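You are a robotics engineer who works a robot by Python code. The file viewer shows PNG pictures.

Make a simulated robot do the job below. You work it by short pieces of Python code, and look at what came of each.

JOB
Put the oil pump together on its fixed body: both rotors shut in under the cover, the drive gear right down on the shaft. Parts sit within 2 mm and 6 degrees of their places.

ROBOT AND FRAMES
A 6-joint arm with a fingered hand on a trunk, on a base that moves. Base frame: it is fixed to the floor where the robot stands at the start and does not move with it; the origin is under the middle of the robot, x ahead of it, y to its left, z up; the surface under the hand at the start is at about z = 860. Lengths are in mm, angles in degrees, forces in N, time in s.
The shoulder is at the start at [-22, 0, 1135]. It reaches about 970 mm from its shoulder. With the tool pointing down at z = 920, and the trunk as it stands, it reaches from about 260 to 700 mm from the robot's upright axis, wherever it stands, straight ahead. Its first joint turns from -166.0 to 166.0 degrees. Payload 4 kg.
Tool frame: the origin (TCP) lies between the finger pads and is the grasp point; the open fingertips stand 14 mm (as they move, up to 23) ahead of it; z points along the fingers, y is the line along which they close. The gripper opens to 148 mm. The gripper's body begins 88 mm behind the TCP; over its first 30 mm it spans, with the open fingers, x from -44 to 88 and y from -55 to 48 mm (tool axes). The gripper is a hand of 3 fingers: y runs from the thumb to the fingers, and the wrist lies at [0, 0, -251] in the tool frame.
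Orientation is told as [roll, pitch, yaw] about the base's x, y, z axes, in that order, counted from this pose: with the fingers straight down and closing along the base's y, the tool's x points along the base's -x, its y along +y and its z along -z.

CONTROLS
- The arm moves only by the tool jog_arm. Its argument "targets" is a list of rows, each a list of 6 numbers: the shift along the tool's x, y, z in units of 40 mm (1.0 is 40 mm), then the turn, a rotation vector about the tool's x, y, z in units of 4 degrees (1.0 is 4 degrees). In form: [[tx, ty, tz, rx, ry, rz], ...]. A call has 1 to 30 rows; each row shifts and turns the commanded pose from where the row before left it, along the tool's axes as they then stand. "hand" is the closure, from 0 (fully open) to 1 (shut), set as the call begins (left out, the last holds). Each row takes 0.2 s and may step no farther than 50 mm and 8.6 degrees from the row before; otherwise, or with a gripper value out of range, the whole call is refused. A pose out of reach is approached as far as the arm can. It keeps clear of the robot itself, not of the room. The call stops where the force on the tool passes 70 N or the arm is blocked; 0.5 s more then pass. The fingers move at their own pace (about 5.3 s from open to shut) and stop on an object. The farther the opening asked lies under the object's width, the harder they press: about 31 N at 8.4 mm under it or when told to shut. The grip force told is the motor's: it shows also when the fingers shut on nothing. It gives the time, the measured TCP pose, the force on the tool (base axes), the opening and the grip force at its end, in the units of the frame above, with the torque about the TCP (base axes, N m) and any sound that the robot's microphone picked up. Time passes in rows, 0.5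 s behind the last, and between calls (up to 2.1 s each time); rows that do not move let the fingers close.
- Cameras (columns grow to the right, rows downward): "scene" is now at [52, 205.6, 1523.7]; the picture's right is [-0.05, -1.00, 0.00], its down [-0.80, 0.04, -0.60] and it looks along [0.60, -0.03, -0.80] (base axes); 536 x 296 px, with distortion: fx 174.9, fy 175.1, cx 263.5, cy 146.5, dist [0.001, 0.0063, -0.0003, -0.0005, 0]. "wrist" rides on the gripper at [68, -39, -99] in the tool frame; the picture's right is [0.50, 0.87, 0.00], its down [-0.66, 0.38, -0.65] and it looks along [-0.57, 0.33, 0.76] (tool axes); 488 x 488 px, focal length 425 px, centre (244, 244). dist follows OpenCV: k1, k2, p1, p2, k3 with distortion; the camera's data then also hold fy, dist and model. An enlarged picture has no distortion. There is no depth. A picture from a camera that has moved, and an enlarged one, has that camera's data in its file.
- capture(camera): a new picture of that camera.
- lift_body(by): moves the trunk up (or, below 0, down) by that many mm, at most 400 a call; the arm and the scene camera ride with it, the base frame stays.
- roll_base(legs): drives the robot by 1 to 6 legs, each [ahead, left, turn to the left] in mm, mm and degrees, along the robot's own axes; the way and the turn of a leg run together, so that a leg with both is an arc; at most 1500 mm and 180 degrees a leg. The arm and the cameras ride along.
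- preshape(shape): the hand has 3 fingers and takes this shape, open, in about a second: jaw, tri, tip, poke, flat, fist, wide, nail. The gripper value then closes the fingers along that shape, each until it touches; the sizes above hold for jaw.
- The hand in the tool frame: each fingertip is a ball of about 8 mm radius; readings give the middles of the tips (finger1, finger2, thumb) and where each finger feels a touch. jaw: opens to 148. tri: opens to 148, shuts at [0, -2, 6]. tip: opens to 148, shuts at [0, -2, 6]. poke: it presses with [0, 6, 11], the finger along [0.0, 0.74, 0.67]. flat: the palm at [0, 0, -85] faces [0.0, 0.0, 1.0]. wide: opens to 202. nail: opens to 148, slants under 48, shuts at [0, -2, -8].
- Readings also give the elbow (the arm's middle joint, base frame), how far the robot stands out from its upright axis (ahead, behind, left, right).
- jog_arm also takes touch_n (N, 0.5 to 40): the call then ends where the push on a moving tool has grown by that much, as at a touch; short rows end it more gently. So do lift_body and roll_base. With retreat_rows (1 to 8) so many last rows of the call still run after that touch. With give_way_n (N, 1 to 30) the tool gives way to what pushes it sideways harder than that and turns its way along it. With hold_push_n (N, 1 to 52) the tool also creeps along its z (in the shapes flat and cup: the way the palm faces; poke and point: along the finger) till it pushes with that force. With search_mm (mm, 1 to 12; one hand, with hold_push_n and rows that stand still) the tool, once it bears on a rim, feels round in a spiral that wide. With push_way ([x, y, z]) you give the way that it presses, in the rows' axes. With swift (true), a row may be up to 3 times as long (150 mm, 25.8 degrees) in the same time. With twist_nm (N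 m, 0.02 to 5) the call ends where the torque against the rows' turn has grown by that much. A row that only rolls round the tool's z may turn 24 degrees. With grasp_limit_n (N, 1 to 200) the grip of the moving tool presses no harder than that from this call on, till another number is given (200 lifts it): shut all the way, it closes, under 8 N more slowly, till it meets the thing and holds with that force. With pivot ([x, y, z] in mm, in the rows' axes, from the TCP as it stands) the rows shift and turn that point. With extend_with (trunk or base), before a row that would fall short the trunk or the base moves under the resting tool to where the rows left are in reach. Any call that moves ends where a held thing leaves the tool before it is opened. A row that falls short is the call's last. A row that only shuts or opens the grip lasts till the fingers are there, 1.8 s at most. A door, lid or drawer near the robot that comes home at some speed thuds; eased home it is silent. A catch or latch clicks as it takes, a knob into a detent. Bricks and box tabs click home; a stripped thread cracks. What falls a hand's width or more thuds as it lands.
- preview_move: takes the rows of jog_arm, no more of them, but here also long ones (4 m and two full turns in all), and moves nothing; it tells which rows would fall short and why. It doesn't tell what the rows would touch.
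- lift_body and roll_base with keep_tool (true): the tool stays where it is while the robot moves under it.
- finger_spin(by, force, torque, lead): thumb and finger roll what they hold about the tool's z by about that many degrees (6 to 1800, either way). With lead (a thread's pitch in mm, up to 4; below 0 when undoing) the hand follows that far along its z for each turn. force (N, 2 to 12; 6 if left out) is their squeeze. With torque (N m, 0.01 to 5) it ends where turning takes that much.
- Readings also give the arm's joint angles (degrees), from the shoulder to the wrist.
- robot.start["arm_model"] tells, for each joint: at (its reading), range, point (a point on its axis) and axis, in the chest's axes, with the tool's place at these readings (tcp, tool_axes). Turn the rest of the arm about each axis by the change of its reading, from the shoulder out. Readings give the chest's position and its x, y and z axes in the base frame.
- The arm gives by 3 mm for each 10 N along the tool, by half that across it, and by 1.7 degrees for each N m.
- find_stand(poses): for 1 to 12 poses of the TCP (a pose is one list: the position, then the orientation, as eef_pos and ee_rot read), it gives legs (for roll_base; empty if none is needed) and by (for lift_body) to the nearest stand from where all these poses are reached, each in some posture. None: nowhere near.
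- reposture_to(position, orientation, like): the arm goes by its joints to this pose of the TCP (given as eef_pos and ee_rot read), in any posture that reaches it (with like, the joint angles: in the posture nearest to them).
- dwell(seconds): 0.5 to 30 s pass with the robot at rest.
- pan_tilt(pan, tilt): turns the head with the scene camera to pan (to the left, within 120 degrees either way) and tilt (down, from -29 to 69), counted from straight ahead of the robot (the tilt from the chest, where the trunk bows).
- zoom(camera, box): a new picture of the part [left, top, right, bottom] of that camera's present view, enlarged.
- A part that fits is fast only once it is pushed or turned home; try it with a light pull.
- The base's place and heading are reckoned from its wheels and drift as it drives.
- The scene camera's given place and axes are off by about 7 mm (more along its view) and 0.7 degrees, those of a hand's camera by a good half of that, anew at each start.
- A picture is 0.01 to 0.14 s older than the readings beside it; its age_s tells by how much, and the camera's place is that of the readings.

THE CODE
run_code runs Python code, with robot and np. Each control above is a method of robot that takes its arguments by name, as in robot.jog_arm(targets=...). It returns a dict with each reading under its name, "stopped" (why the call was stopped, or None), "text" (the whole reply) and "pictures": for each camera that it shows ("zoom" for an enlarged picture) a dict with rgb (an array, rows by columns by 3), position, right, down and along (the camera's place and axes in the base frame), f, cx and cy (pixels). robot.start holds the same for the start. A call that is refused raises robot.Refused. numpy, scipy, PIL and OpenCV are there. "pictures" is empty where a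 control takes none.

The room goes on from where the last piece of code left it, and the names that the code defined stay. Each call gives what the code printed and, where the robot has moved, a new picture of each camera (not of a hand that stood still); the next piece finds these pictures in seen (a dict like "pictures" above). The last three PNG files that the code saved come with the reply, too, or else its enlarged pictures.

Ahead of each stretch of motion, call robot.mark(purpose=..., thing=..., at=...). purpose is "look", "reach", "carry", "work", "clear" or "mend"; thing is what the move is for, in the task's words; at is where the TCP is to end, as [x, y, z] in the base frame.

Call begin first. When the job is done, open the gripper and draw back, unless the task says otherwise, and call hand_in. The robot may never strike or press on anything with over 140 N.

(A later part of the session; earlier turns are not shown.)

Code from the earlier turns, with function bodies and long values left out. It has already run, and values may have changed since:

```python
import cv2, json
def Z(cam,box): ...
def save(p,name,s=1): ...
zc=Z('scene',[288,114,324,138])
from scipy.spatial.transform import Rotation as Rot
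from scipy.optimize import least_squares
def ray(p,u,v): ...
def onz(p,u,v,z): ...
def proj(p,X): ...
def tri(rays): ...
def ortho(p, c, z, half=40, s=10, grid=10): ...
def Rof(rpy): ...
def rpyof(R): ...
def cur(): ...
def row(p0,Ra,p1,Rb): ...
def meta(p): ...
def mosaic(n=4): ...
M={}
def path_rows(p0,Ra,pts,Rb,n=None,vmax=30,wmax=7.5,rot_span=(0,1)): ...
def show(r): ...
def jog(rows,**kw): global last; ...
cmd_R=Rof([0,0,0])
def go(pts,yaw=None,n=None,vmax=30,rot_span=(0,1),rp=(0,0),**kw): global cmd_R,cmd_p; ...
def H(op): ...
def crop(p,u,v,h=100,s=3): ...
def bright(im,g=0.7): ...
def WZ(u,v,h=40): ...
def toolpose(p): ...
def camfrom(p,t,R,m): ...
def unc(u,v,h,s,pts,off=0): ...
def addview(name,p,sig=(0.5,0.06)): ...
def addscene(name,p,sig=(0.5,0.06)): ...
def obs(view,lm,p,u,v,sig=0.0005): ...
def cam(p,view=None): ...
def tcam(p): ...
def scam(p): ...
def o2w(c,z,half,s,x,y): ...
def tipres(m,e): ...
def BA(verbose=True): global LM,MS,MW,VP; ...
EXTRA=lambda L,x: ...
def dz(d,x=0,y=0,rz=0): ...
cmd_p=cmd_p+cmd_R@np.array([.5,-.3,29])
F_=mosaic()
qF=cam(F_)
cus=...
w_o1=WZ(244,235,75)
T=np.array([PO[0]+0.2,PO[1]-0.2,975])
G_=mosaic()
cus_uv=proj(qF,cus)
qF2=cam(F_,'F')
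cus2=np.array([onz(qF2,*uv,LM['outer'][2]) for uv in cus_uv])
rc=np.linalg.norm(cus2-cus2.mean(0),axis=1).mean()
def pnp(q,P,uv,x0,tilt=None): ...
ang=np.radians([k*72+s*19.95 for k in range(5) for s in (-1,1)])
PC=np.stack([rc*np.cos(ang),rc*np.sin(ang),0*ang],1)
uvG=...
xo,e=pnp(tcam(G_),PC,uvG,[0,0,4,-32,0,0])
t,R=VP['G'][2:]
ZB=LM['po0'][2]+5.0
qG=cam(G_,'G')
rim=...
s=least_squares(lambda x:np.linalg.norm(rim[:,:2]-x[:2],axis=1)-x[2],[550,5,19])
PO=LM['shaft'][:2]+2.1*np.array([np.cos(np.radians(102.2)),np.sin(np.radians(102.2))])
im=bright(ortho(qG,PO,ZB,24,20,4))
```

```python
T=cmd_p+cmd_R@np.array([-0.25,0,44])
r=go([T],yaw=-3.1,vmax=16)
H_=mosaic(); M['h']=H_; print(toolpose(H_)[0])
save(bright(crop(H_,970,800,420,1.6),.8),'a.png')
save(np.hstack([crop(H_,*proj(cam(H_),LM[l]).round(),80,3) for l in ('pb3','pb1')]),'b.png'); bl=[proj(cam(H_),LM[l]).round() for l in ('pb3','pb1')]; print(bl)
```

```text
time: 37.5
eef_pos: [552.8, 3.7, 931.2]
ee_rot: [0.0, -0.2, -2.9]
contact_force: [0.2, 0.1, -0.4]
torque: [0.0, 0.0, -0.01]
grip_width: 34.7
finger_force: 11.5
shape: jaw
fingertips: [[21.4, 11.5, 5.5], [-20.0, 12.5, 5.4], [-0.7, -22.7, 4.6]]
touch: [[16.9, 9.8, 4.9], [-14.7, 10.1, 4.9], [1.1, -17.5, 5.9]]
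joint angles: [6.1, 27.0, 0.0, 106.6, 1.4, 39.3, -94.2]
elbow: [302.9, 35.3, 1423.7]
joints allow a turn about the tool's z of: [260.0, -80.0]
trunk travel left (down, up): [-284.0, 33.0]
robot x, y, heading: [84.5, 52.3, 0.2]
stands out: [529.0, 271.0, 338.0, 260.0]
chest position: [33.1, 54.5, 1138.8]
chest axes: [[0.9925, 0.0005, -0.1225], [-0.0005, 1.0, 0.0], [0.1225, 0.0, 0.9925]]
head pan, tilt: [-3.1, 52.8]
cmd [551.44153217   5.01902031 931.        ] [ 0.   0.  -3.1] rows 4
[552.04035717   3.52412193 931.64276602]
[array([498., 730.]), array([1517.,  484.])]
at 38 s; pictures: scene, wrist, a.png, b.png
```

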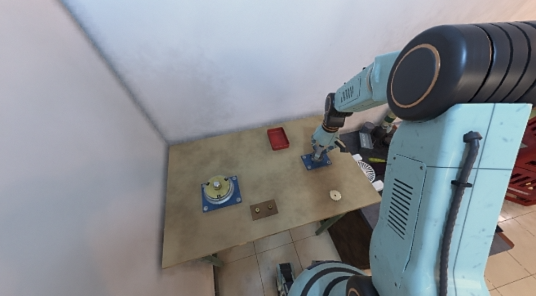

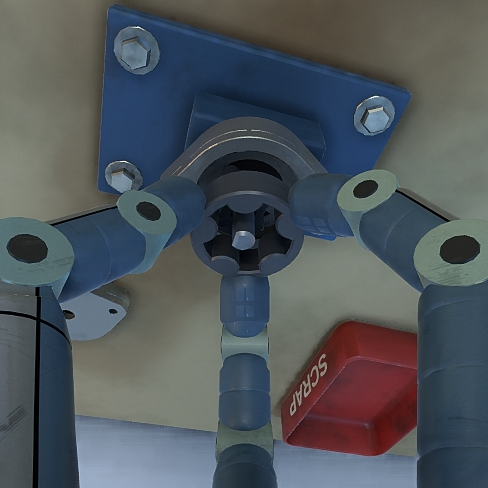

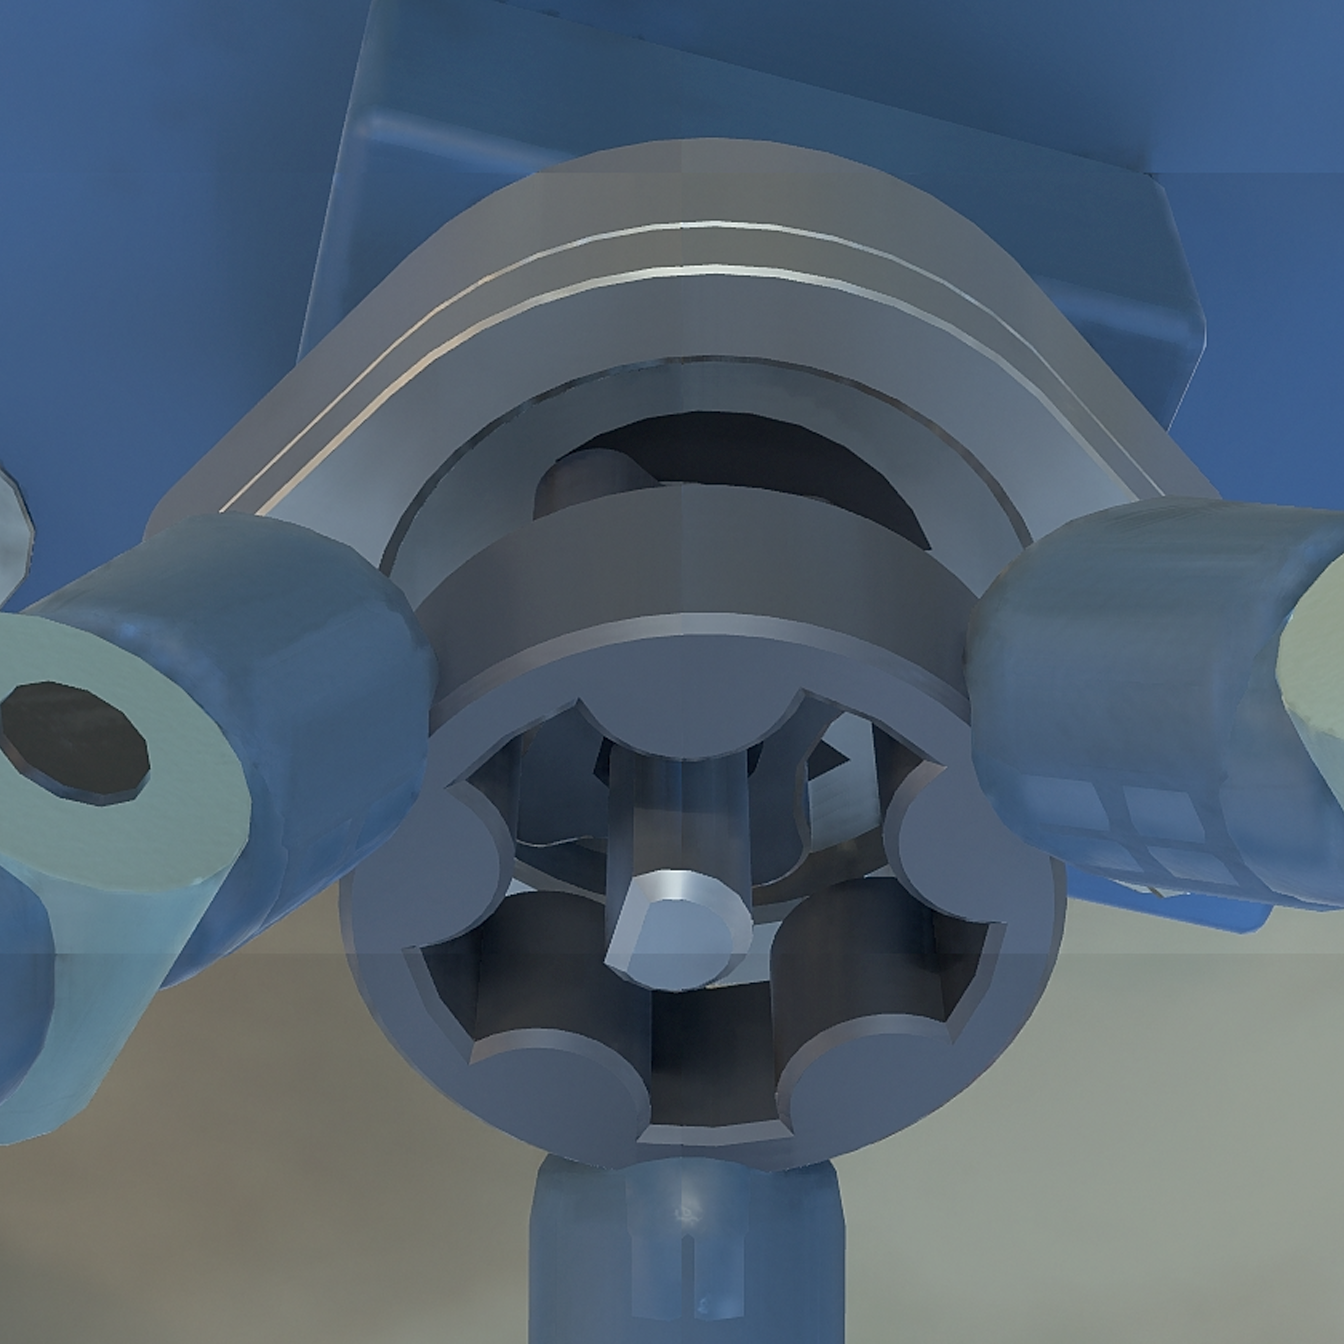

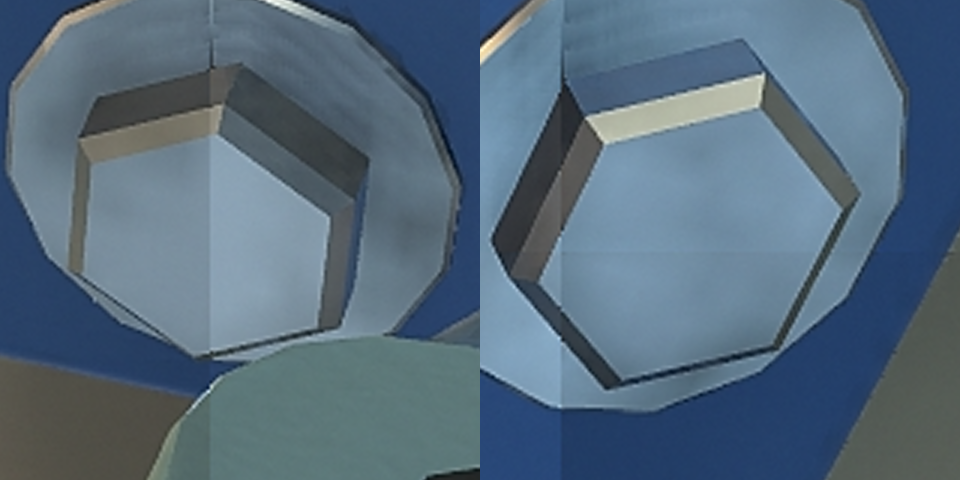

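```python
addview('H',H_,(0.6,0.08))
for l,xy in dict(shaft=(676,946),po3=(931,549),po6=(850,758)).items(): obs('H',l,H_,*unc(970,800,420,1.6,[xy])[0],.0005)
obs('H','pb3',H_,*unc(*bl[0],80,3,[(206.2,245.2)])[0],.0003); obs('H','pb1',H_,*unc(*bl[1],80,3,[(689.5,245.2)],480)[0],.0003)
BA(False)
t,R=VP['H'][2:]; PO=LM['shaft'][:2]+2.15*np.array([np.cos(np.radians(102.2)),np.sin(np.radians(102.2))])
print('pocket in tool',R.T@(np.r_[PO,ZB]-t),rpyof(R),t)
xo,e=pnp(tcam(G_),PC,uvG,[0,0,4,-32,0,0]); print('outer in tool',xo.round(2),e)
```

```text
wrist [ 7.99 -6.13 -3.36  0.2   0.51 -0.3 ] [0.43 0.31 0.77 0.08 0.07 0.07] 
scene [ -2.4   -3.61 -17.4    0.08  -0.15   0.5 ] [1.94 2.57 1.31 0.19 0.14 0.08] cost 42.7021855859232 tip [0.58 1.39 0.36]
W0 [ 0.13  0.71  0.8   0.02 -0.01  0.04]
A [-0.01 -0.47  0.08 -0.01 -0.01 -0.  ]
B [ 0.49 -0.13  0.15  0.02 -0.    0.02]
S0 [ 0.49  0.25  0.04  0.03 -0.04  0.  ]
S1 [-0.12  0.06  0.05  0.01  0.02  0.  ]
C [ 0.42  0.06  0.02 -0.   -0.   -0.  ]
D [ 0.11 -0.05  0.46 -0.04 -0.01 -0.01]
S2 [ 0.01 -0.09  0.02 -0.02 -0.01 -0.01]
E [-0.33  0.05 -0.33  0.01  0.   -0.01]
F [-0.57 -0.27 -0.4  -0.    0.    0.  ]
G [ 0.1   0.13  0.03  0.   -0.   -0.  ]
H [-0.4   0.68 -0.25  0.09  0.02  0.02]
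big [(('S1', 'cb1'), np.float64(-2.8))]
pocket in tool [ 0.76070001  0.76449205 26.54084459] [ 0.1006374  -0.18507817 -2.88010435] [551.64424777   4.20100987 931.39105503]
outer in tool [  0.61   0.16   3.13 -33.09   0.28  -0.27] 1.1455977657410585
at 38 s; pictures: none, as the robot has not moved
```

```python
rows=[dz(2,.3,.5)]+[dz(1.2)]*8
r=jog(rows,touch_n=5); show(r); cmd_p=cmd_p+cmd_R@np.array([.3,.5,11.6])
w=WZ(244,215,100); save(bright(w['rgb']),'a.png',2); print(toolpose(w)[0])
```

```text
time: 40.0
eef_pos: [552.0, 4.4, 919.3]
ee_rot: [0.0, -0.3, -2.9]
contact_force: [0.4, 0.0, 1.2]
torque: [-0.03, 0.01, 0.04]
grip_width: 34.7
finger_force: 11.8
shape: jaw
fingertips: [[21.4, 11.5, 5.5], [-20.0, 12.5, 5.4], [-0.7, -22.7, 4.6]]
touch: [[16.6, 9.9, 4.6], [-15.3, 9.8, 5.4], [0.3, -18.3, 6.3]]
joint angles: [6.1, 28.1, 0.0, 106.8, 1.3, 37.8, -94.2]
elbow: [310.0, 33.9, 1418.3]
joints allow a turn about the tool's z of: [260.0, -80.0]
trunk travel left (down, up): [-284.0, 33.0]
robot x, y, heading: [84.5, 52.3, 0.2]
stands out: [528.0, 271.0, 338.0, 260.0]
chest position: [32.9, 54.5, 1138.8]
chest axes: [[0.9925, 0.0005, -0.1223], [-0.0005, 1.0, 0.0], [0.1223, 0.0001, 0.9925]]
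head pan, tilt: [-3.1, 52.8]
stopped in row 9: the force on the tool changed by as much as was asked; the commanded pose now lies on the row's line, as far along as the tool got
[551.12841006   3.87519754 919.85275792]
at 40 s; pictures: scene, wrist, a.png
```

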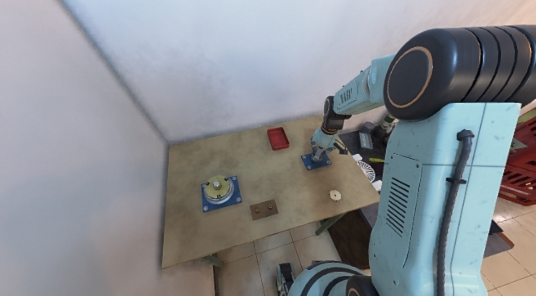

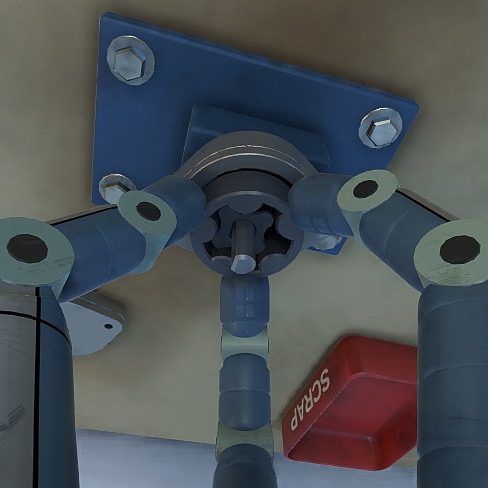

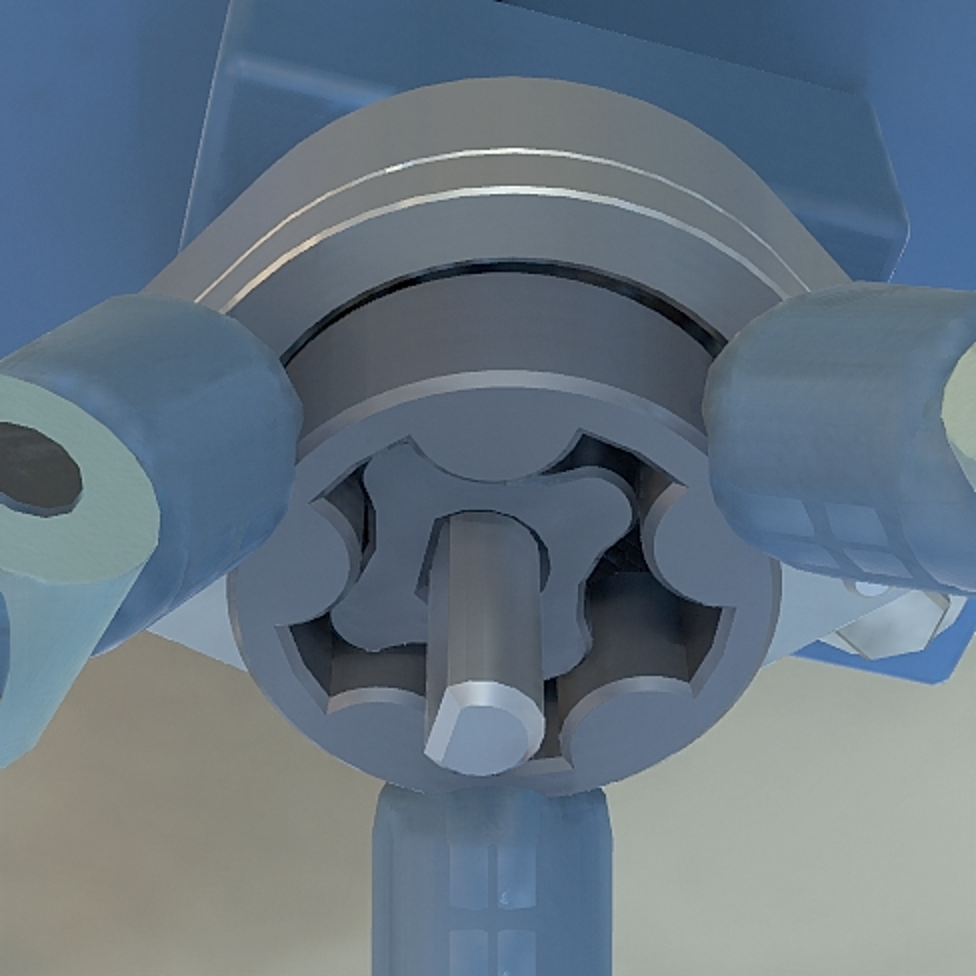

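```python
print(onz(tcam(w),485/2,733/2,-10.05))
robot.mark(purpose='clear',thing='outer rotor',at=[float(x) for x in cmd_p])
r=jog([dz(0)],hand=H(44)); show(r)
w=WZ(244,215,100); save(bright(w['rgb']),'a.png',2); print(toolpose(w)[0])
save(bright(ortho(cam(w),PO,911.9,24,20,4)),'b.png')
```

```text
[  1.00591704  -1.59355399 -10.05      ]
time: 41.0
eef_pos: [552.0, 4.4, 919.2]
ee_rot: [0.0, -0.2, -2.9]
contact_force: [0.8, -0.3, 0.0]
mean force: [0.44, 0.4, 0.98]
torque: [-0.01, 0.02, -0.02]
grip_width: 41.9
finger_force: 0.0
shape: jaw
fingertips: [[23.7, 14.2, 5.4], [-24.1, 13.2, 5.9], [-0.2, -28.1, 5.5]]
touch: [[22.0, 17.2, 14.2], -, -]
joint angles: [6.1, 28.1, 0.0, 106.8, 1.4, 37.9, -94.3]
elbow: [310.0, 33.9, 1418.3]
joints allow a turn about the tool's z of: [260.0, -80.0]
trunk travel left (down, up): [-284.0, 33.0]
robot x, y, heading: [84.5, 52.3, 0.2]
stands out: [531.0, 271.0, 338.0, 260.0]
chest position: [32.9, 54.5, 1138.8]
chest axes: [[0.9925, 0.0005, -0.1223], [-0.0005, 1.0, 0.0], [0.1223, 0.0001, 0.9925]]
head pan, tilt: [-3.1, 52.8]
[551.15465361   3.86527434 919.75043393]
at 41 s; pictures: scene, wrist, a.png, b.png
```

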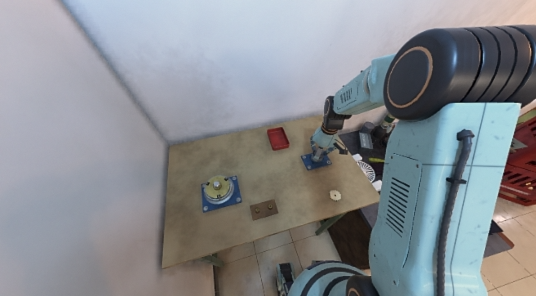

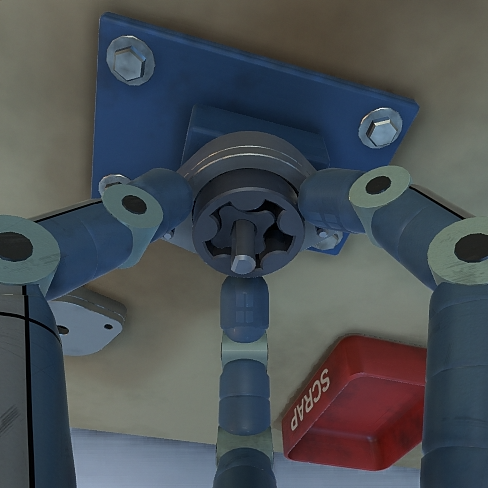

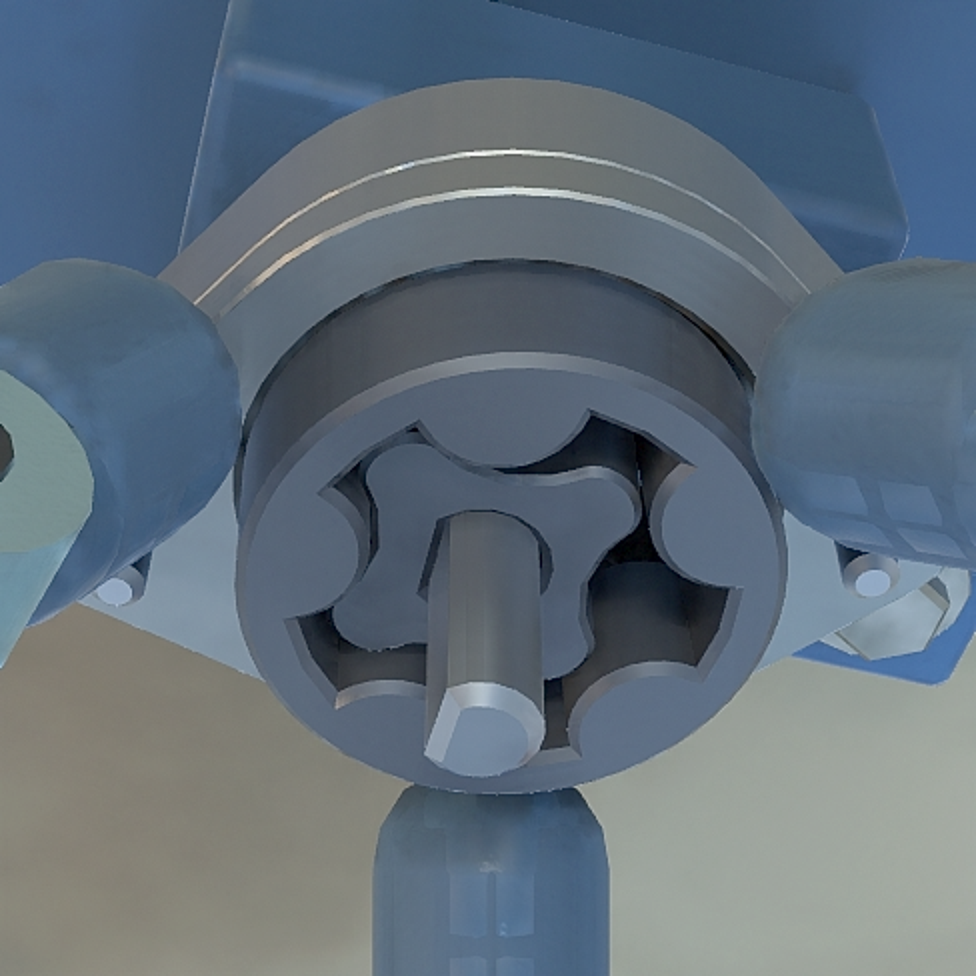

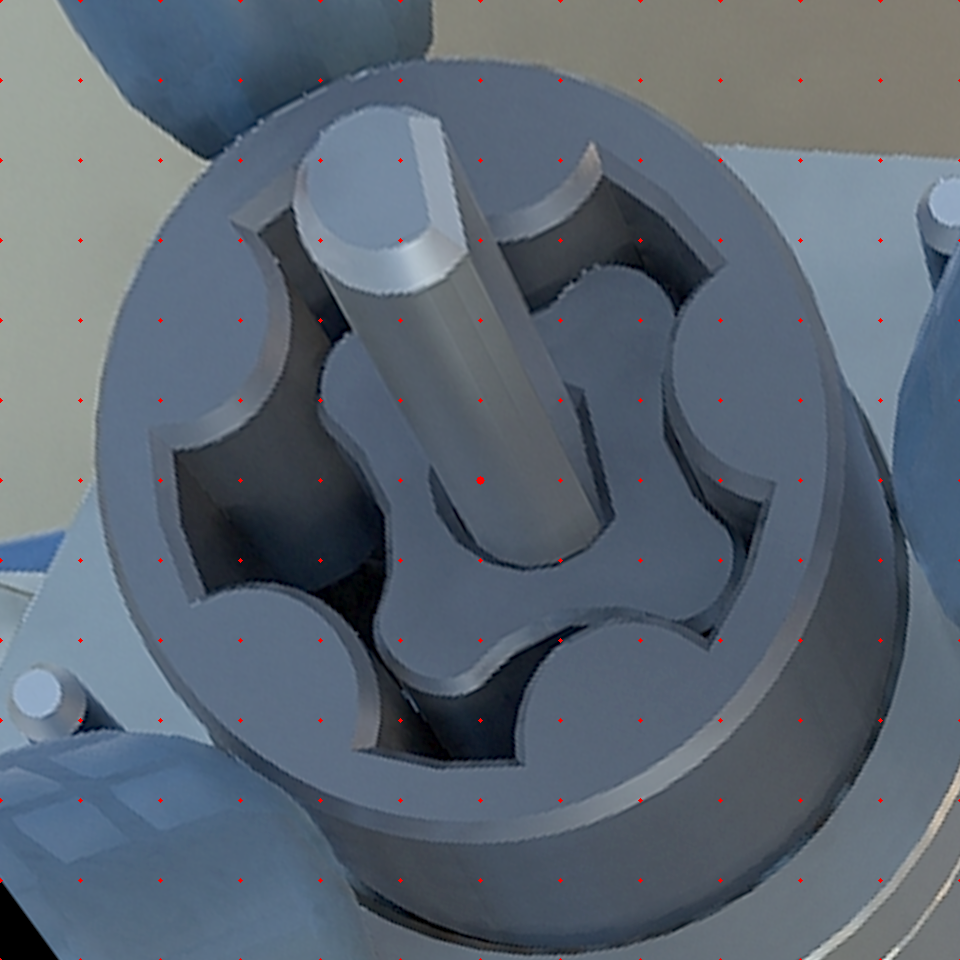

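```python
I_=mosaic(); M['i']=I_
save(bright(crop(I_,990,880,280,2.5),.7),'a.png')
uvI=np.array([(418,423),(590,409),(697,466),(742,587),(697,684),(577,761),(337,709),(284,620),(318,490)])/2
print(pnp(tcam(w),PC[[0,1,2,3,4,5,7,8,9]],uvI,[0,0,4,-32,0,0]))
si2=Z('scene',[304,146,332,166]); save(si2,'b.png',2)
```

```text
(array([  0.7442158 ,   0.69550945,   4.60416135, -32.53950985,
         1.75939495,  -3.87419827]), np.float64(1.9449263489597115))
at 41 s; pictures: a.png, b.png
```

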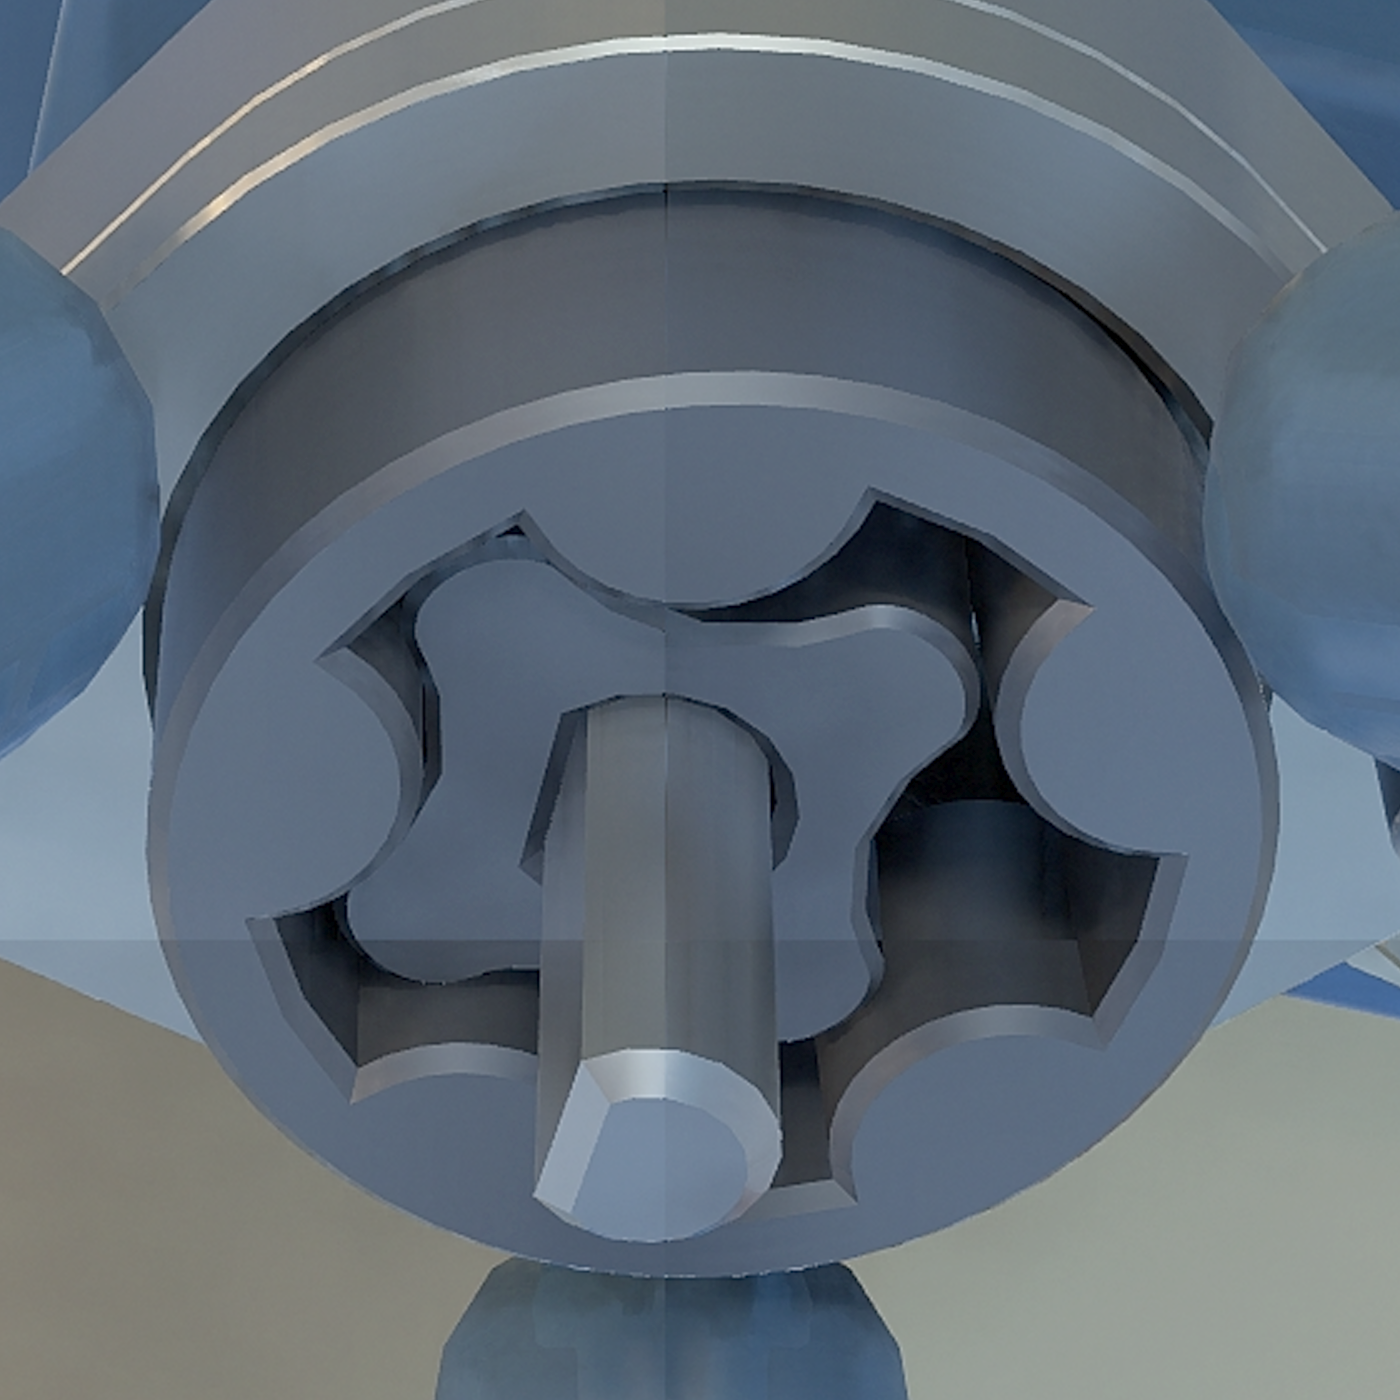

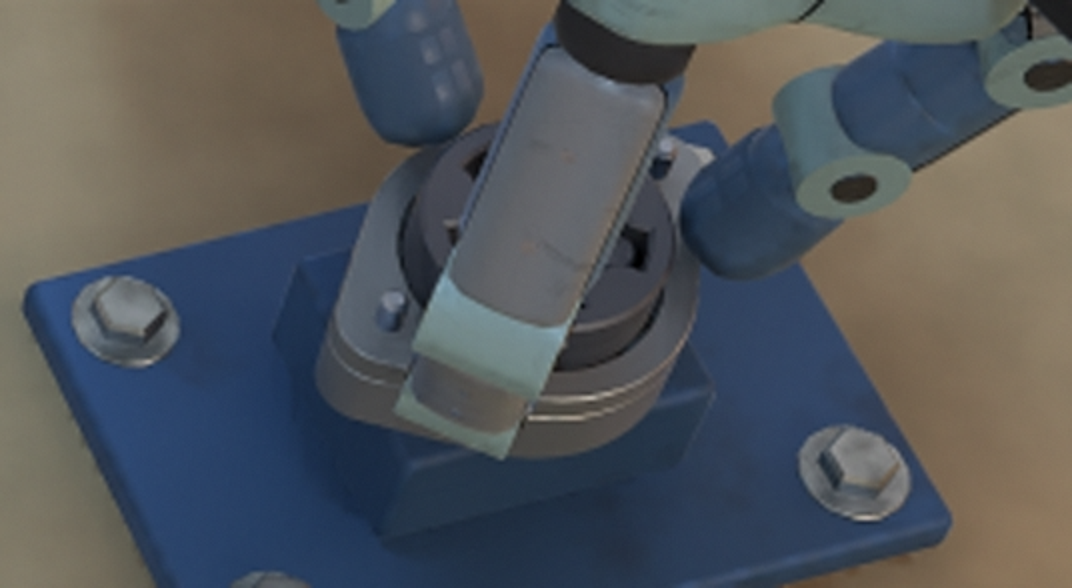

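```python
robot.mark(purpose='mend',thing='outer rotor',at=[550.5,4.6,926])
rows=[dz(7,.4,.3),dz(6.5,.5,.3)]
r=jog(rows); cmd_p=cmd_p+cmd_R@np.array([.9,.6,-13.5])
```

```text
at 42 s; pictures: scene, wrist
```

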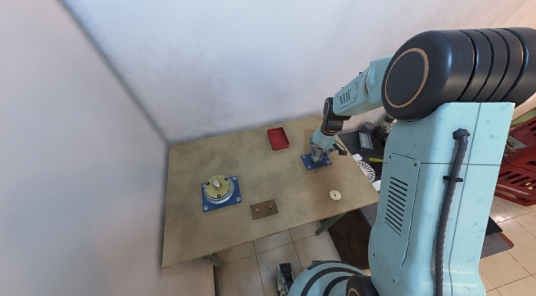

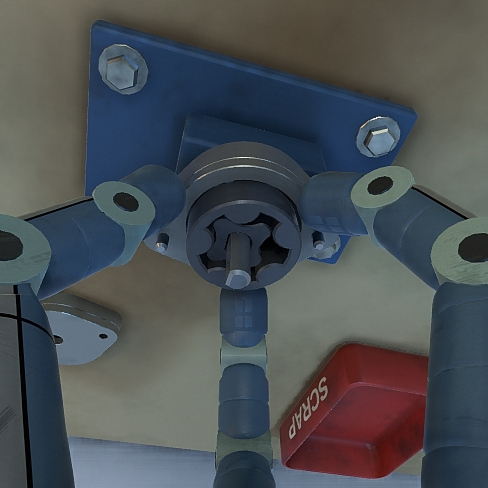

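```python
show(r)
w=WZ(244,225,110); save(bright(w['rgb']),'a.png',2); print(toolpose(w)[0])
```

```text
time: 41.9
eef_pos: [551.1, 6.1, 914.9]
ee_rot: [0.3, 0.1, -2.9]
contact_force: [-2.8, 0.7, 21.6]
torque: [0.15, 0.35, 0.01]
grip_width: 46.9
finger_force: 5.1
shape: jaw
fingertips: [[23.6, 14.3, 2.2], [-24.9, 14.3, 5.4], [0.0, -30.4, 5.0]]
touch: [[20.9, 12.4, 9.4], [-21.1, 12.1, 8.8], [-1.3, -24.8, 9.1]]
joint angles: [6.1, 28.8, 0.0, 106.7, 1.6, 37.5, -94.4]
elbow: [312.6, 32.2, 1415.8]
joints allow a turn about the tool's z of: [260.0, -80.0]
trunk travel left (down, up): [-284.0, 33.0]
robot x, y, heading: [84.4, 52.3, 0.2]
stands out: [531.0, 272.0, 339.0, 260.0]
chest position: [32.0, 55.7, 1138.2]
chest axes: [[0.9927, 0.0005, -0.1208], [-0.0005, 1.0, -0.0001], [0.1208, 0.0001, 0.9927]]
head pan, tilt: [-3.1, 52.8]
[550.80227106   5.82297449 915.36363798]
at 42 s; pictures: a.png
```

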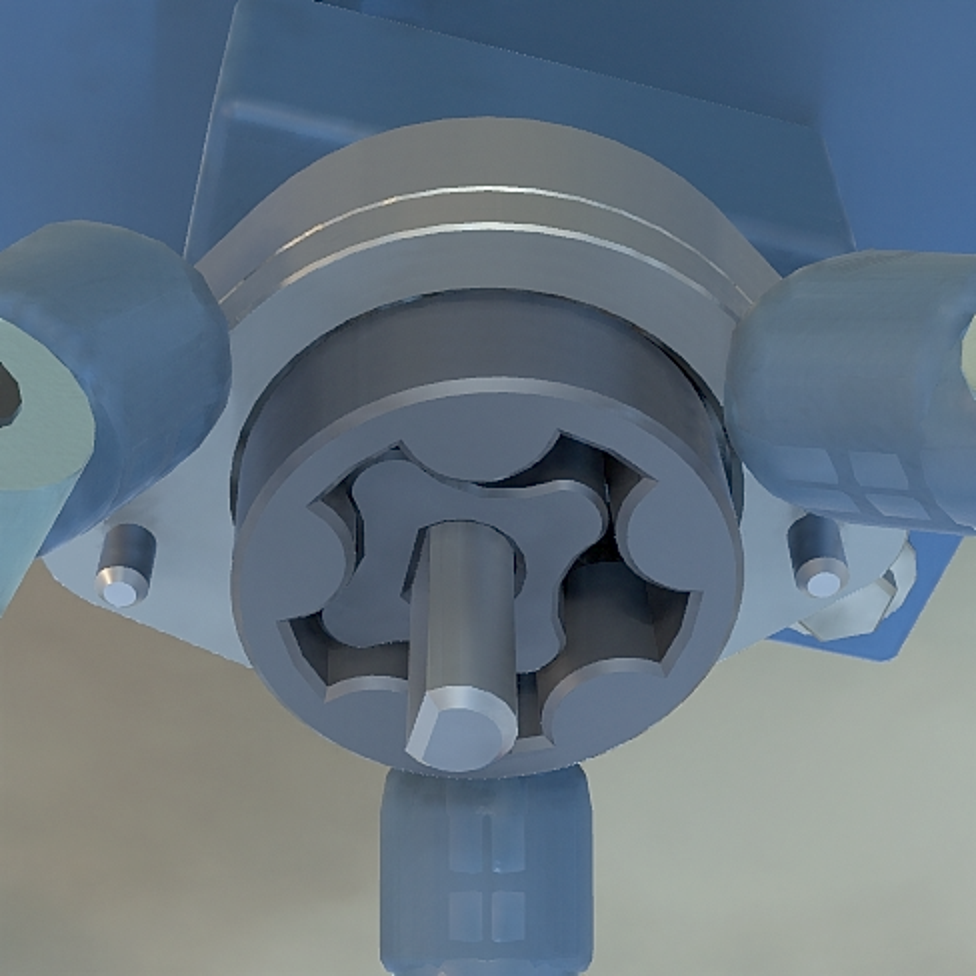

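```python
r=jog([dz(-9),dz(-9),dz(-9)]); show(r)
J_=mosaic(); M['j']=J_; print(toolpose(J_)[0],cmd_p)
save(bright(crop(J_,980,800,400,1.7),.7),'a.png')
```

```text
time: 42.9
eef_pos: [551.0, 5.9, 934.6]
ee_rot: [0.1, -0.2, -3.0]
contact_force: [1.1, 1.1, 0.8]
torque: [0.04, -0.01, 0.01]
grip_width: 44.6
finger_force: 0.1
shape: jaw
fingertips: [[24.8, 14.1, 5.8], [-25.3, 14.4, 6.0], [0.0, -30.4, 5.0]]
joint angles: [6.0, 26.5, 0.0, 106.8, 1.3, 39.5, -94.0]
elbow: [299.6, 35.7, 1427.0]
joints allow a turn about the tool's z of: [260.0, -80.0]
trunk travel left (down, up): [-284.0, 33.0]
robot x, y, heading: [84.5, 52.3, 0.2]
stands out: [531.0, 271.0, 339.0, 260.0]
chest position: [33.6, 56.6, 1139.1]
chest axes: [[0.9925, 0.0005, -0.1224], [-0.0005, 1.0, -0.0001], [0.1224, 0.0001, 0.9925]]
head pan, tilt: [-3.1, 52.8]
stopped in row 3: the held thing left the tool; the commanded pose is now the measured one
[550.23657903   5.31428431 933.68725894] [550.30277486   6.18230522 932.9       ]
at 43 s; pictures: scene, wrist, a.png
```

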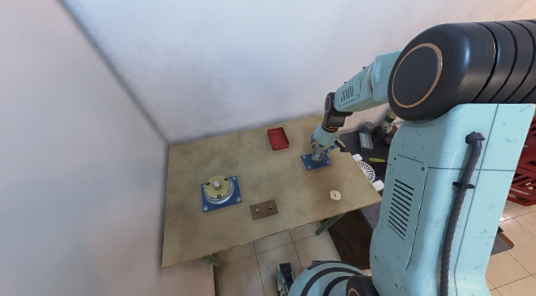

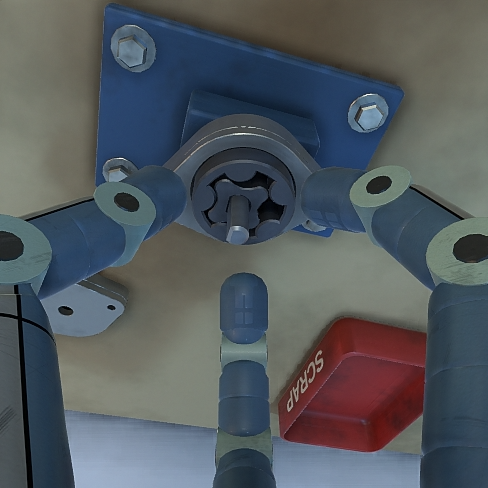

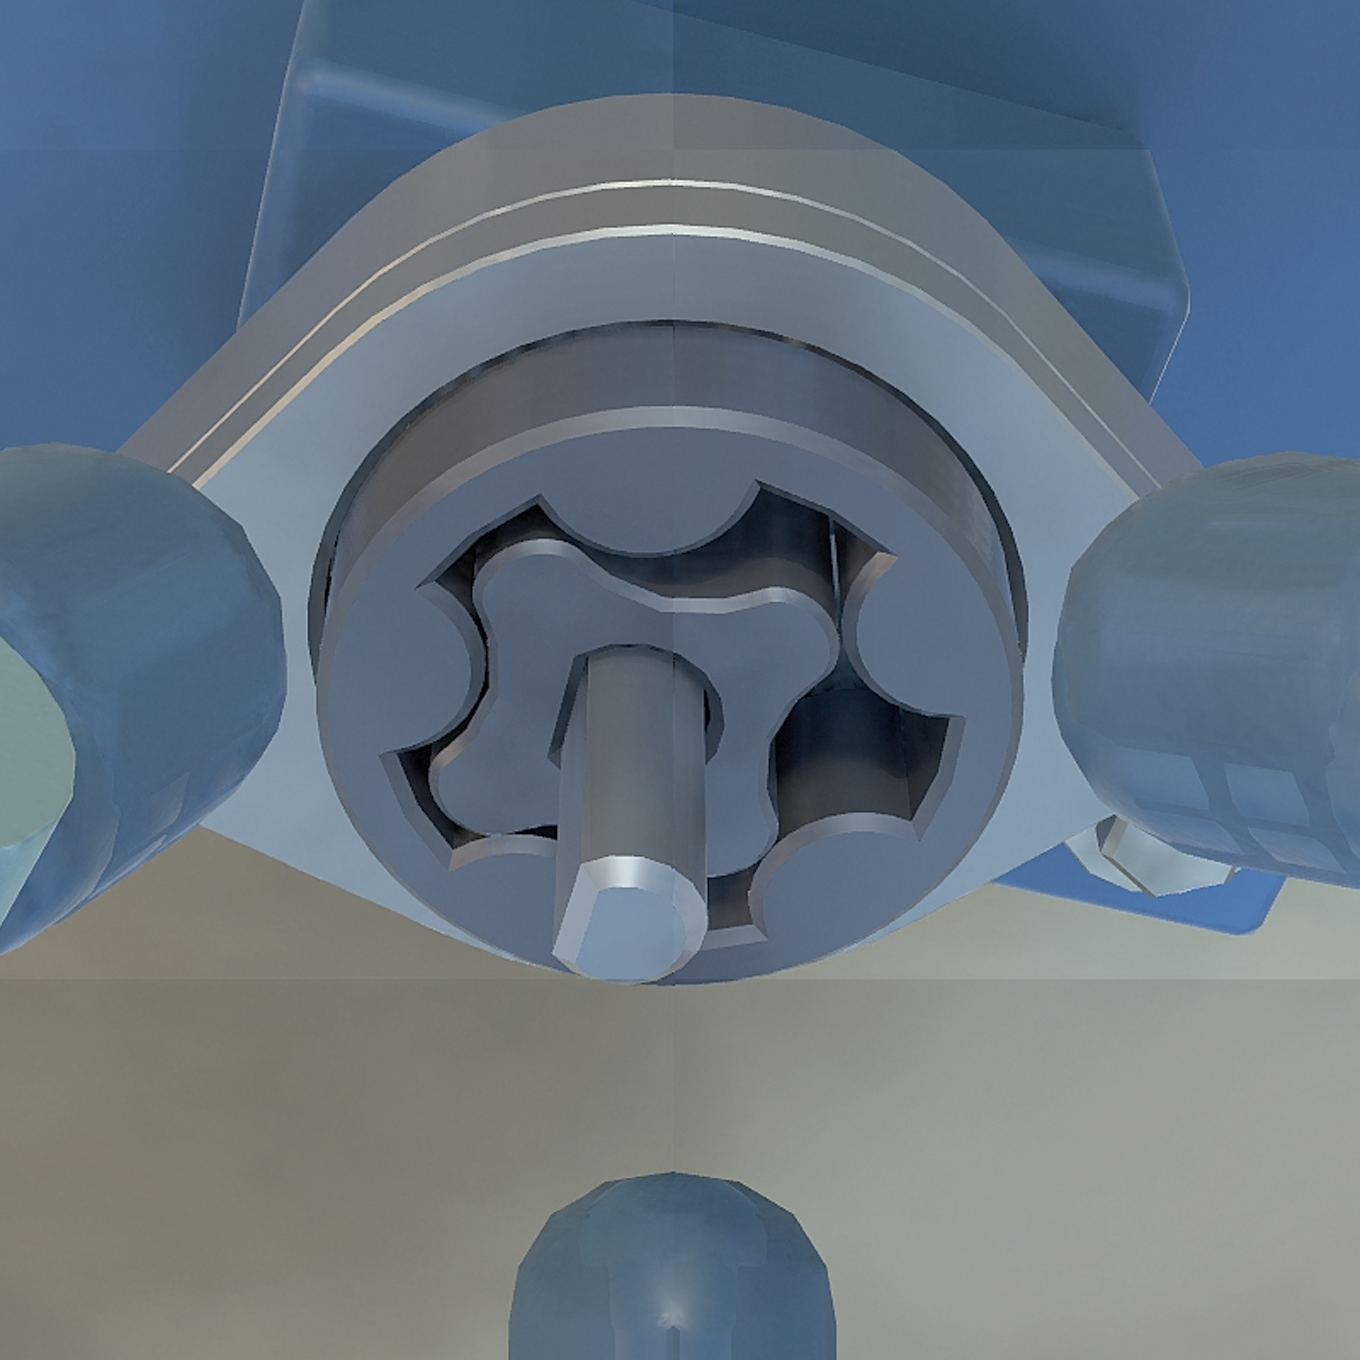

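```python
addview('J',J_,(0.7,0.08))
uvJ=np.array(unc(980,800,400,1.7,[(540,493),(757,479),(897,555),(966,716),(919,843),(769,939),(450,871),(382,754),(414,588)]))
xj,e=pnp(tcam(J_),PC[[0,1,2,3,4,5,7,8,9]],uvJ,[0,0,20,-32,0,0]); t,R=toolpose(J_); print(xj.round(2),e,t+R@xj[:3],PO)
sc=Z('scene',[300,122,340,150]); save(sc,'a.png',2)
save(crop(J_,330,1230,200,2.5),'b.png')
sc1=Z('scene',[318,184,354,208]); save(ortho(scam(sc1),onz(scam(sc1),262,140,869),869,30,14),'c.png'); print(onz(scam(sc1),262,140,869))
```

```text
[  0.3   -1.06  21.1  -34.92  -0.25   0.09] 1.856140849498047 [549.95558685   4.30210169 912.58773706] [551.01088763   5.04500847]
[378.61212256 -31.54994584 869.        ]
at 43 s; pictures: a.png, b.png, c.png
```

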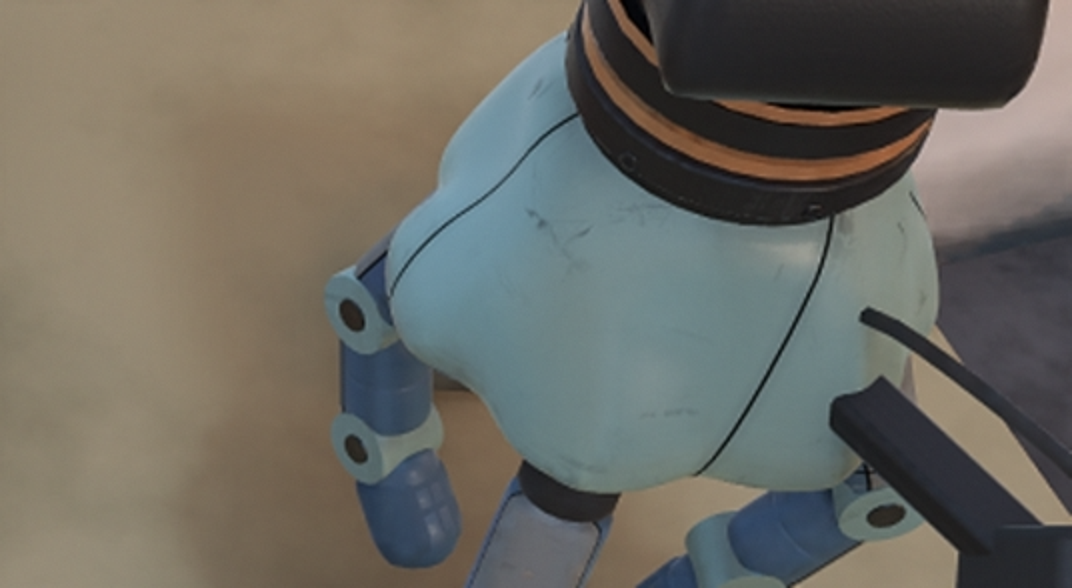

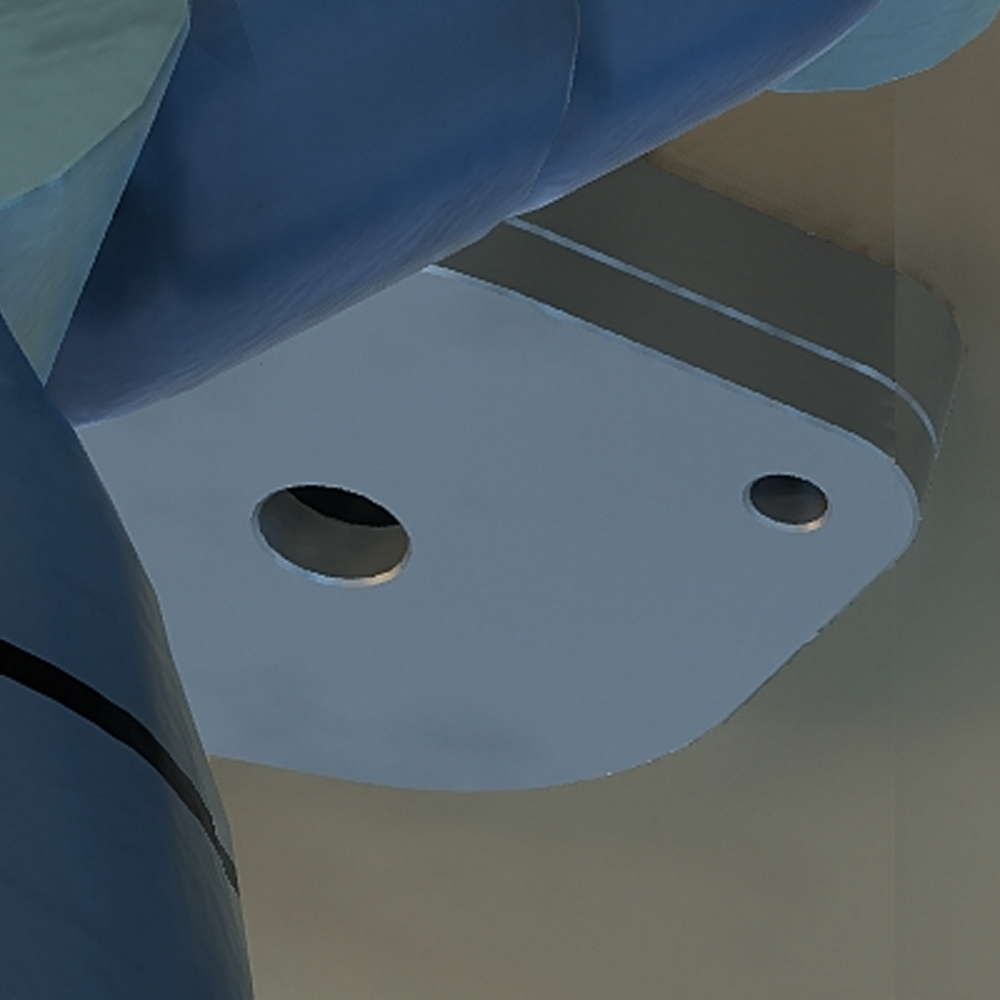

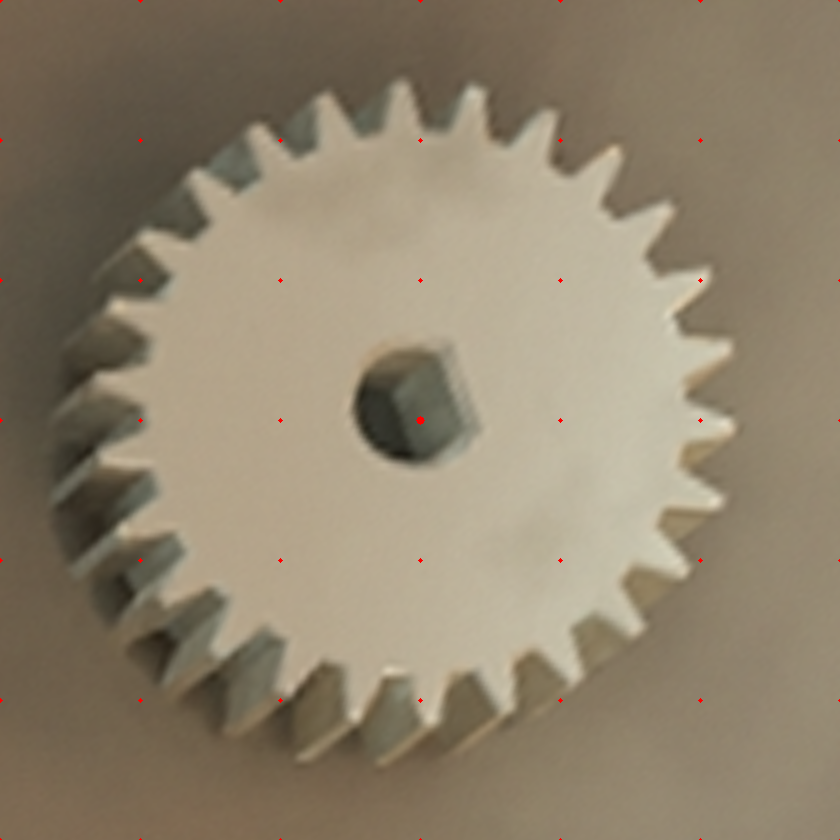

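```python
qJ=cam(J_); qS=cam(zc,'S0')
hj=unc(330,1230,200,2.5,[(331,535),(786,503)])
X1,e1=tri([ray(qJ,*hj[0]),ray(qS,487/2,239/2)]); X2,e2=tri([ray(qJ,*hj[1]),ray(qS,395/2,295/2)]); print(X1,e1,X2,e2)
for z in (871,872,873,874):
    a,b,c=onz(qS,487/2,239/2,z),onz(qS,395/2,295/2,z),onz(qS,546/2,172/2,z); print(z,a.round(1),b.round(1),c.round(1),np.degrees(np.arctan2(*(c-b)[1::-1])),np.linalg.norm(c-b),'|',onz(qJ,*hj[0],z).round(1),onz(qJ,*hj[1],z).round(1))
print(LM['d1'],LM['d2'],LM['shaft'],np.degrees(np.arctan2(*(LM['d2']-LM['d1'])[1::-1])),np.linalg.norm(LM['d2']-LM['d1']))
save(ortho(qS,X1,872,40,10),'a.png')
```

```text
[693.23699843 -40.86373249 869.65335977] [0.2004114758891258, 0.2004114758890216] [677.4497103  -17.67015743 870.12496921] [0.19052540096165319, 0.19052540096132117]
871 [692.2 -40.5 871. ] [676.9 -17.5 871. ] [711.7 -57.5 871. ] -49.007115192119265 53.05748892103537 | [691.2 -40.7 871. ] [676.1 -17.7 871. ]
872 [691.2 -40.1 872. ] [675.9 -17.2 872. ] [710.7 -57.1 872. ] -49.007115192119294 52.97815360041571 | [689.8 -40.7 872. ] [674.8 -17.8 872. ]
873 [690.2 -39.8 873. ] [675.  -16.8 873. ] [709.7 -56.7 873. ] -49.00711519211928 52.89881827979618 | [688.5 -40.7 873. ] [673.6 -17.9 873. ]
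874 [689.3 -39.4 874. ] [674.  -16.5 874. ] [708.7 -56.3 874. ] -49.00711519211936 52.81948295917658 | [687.2 -40.6 874. ] [672.4 -18.  874. ]
[541.75955779  28.64014245 910.60523864] [566.6788914  -17.95016781 910.60328791] [551.46523594   2.9435643  929.94886994] -61.859417044011124 52.83587986047247
at 43 s; pictures: a.png
```

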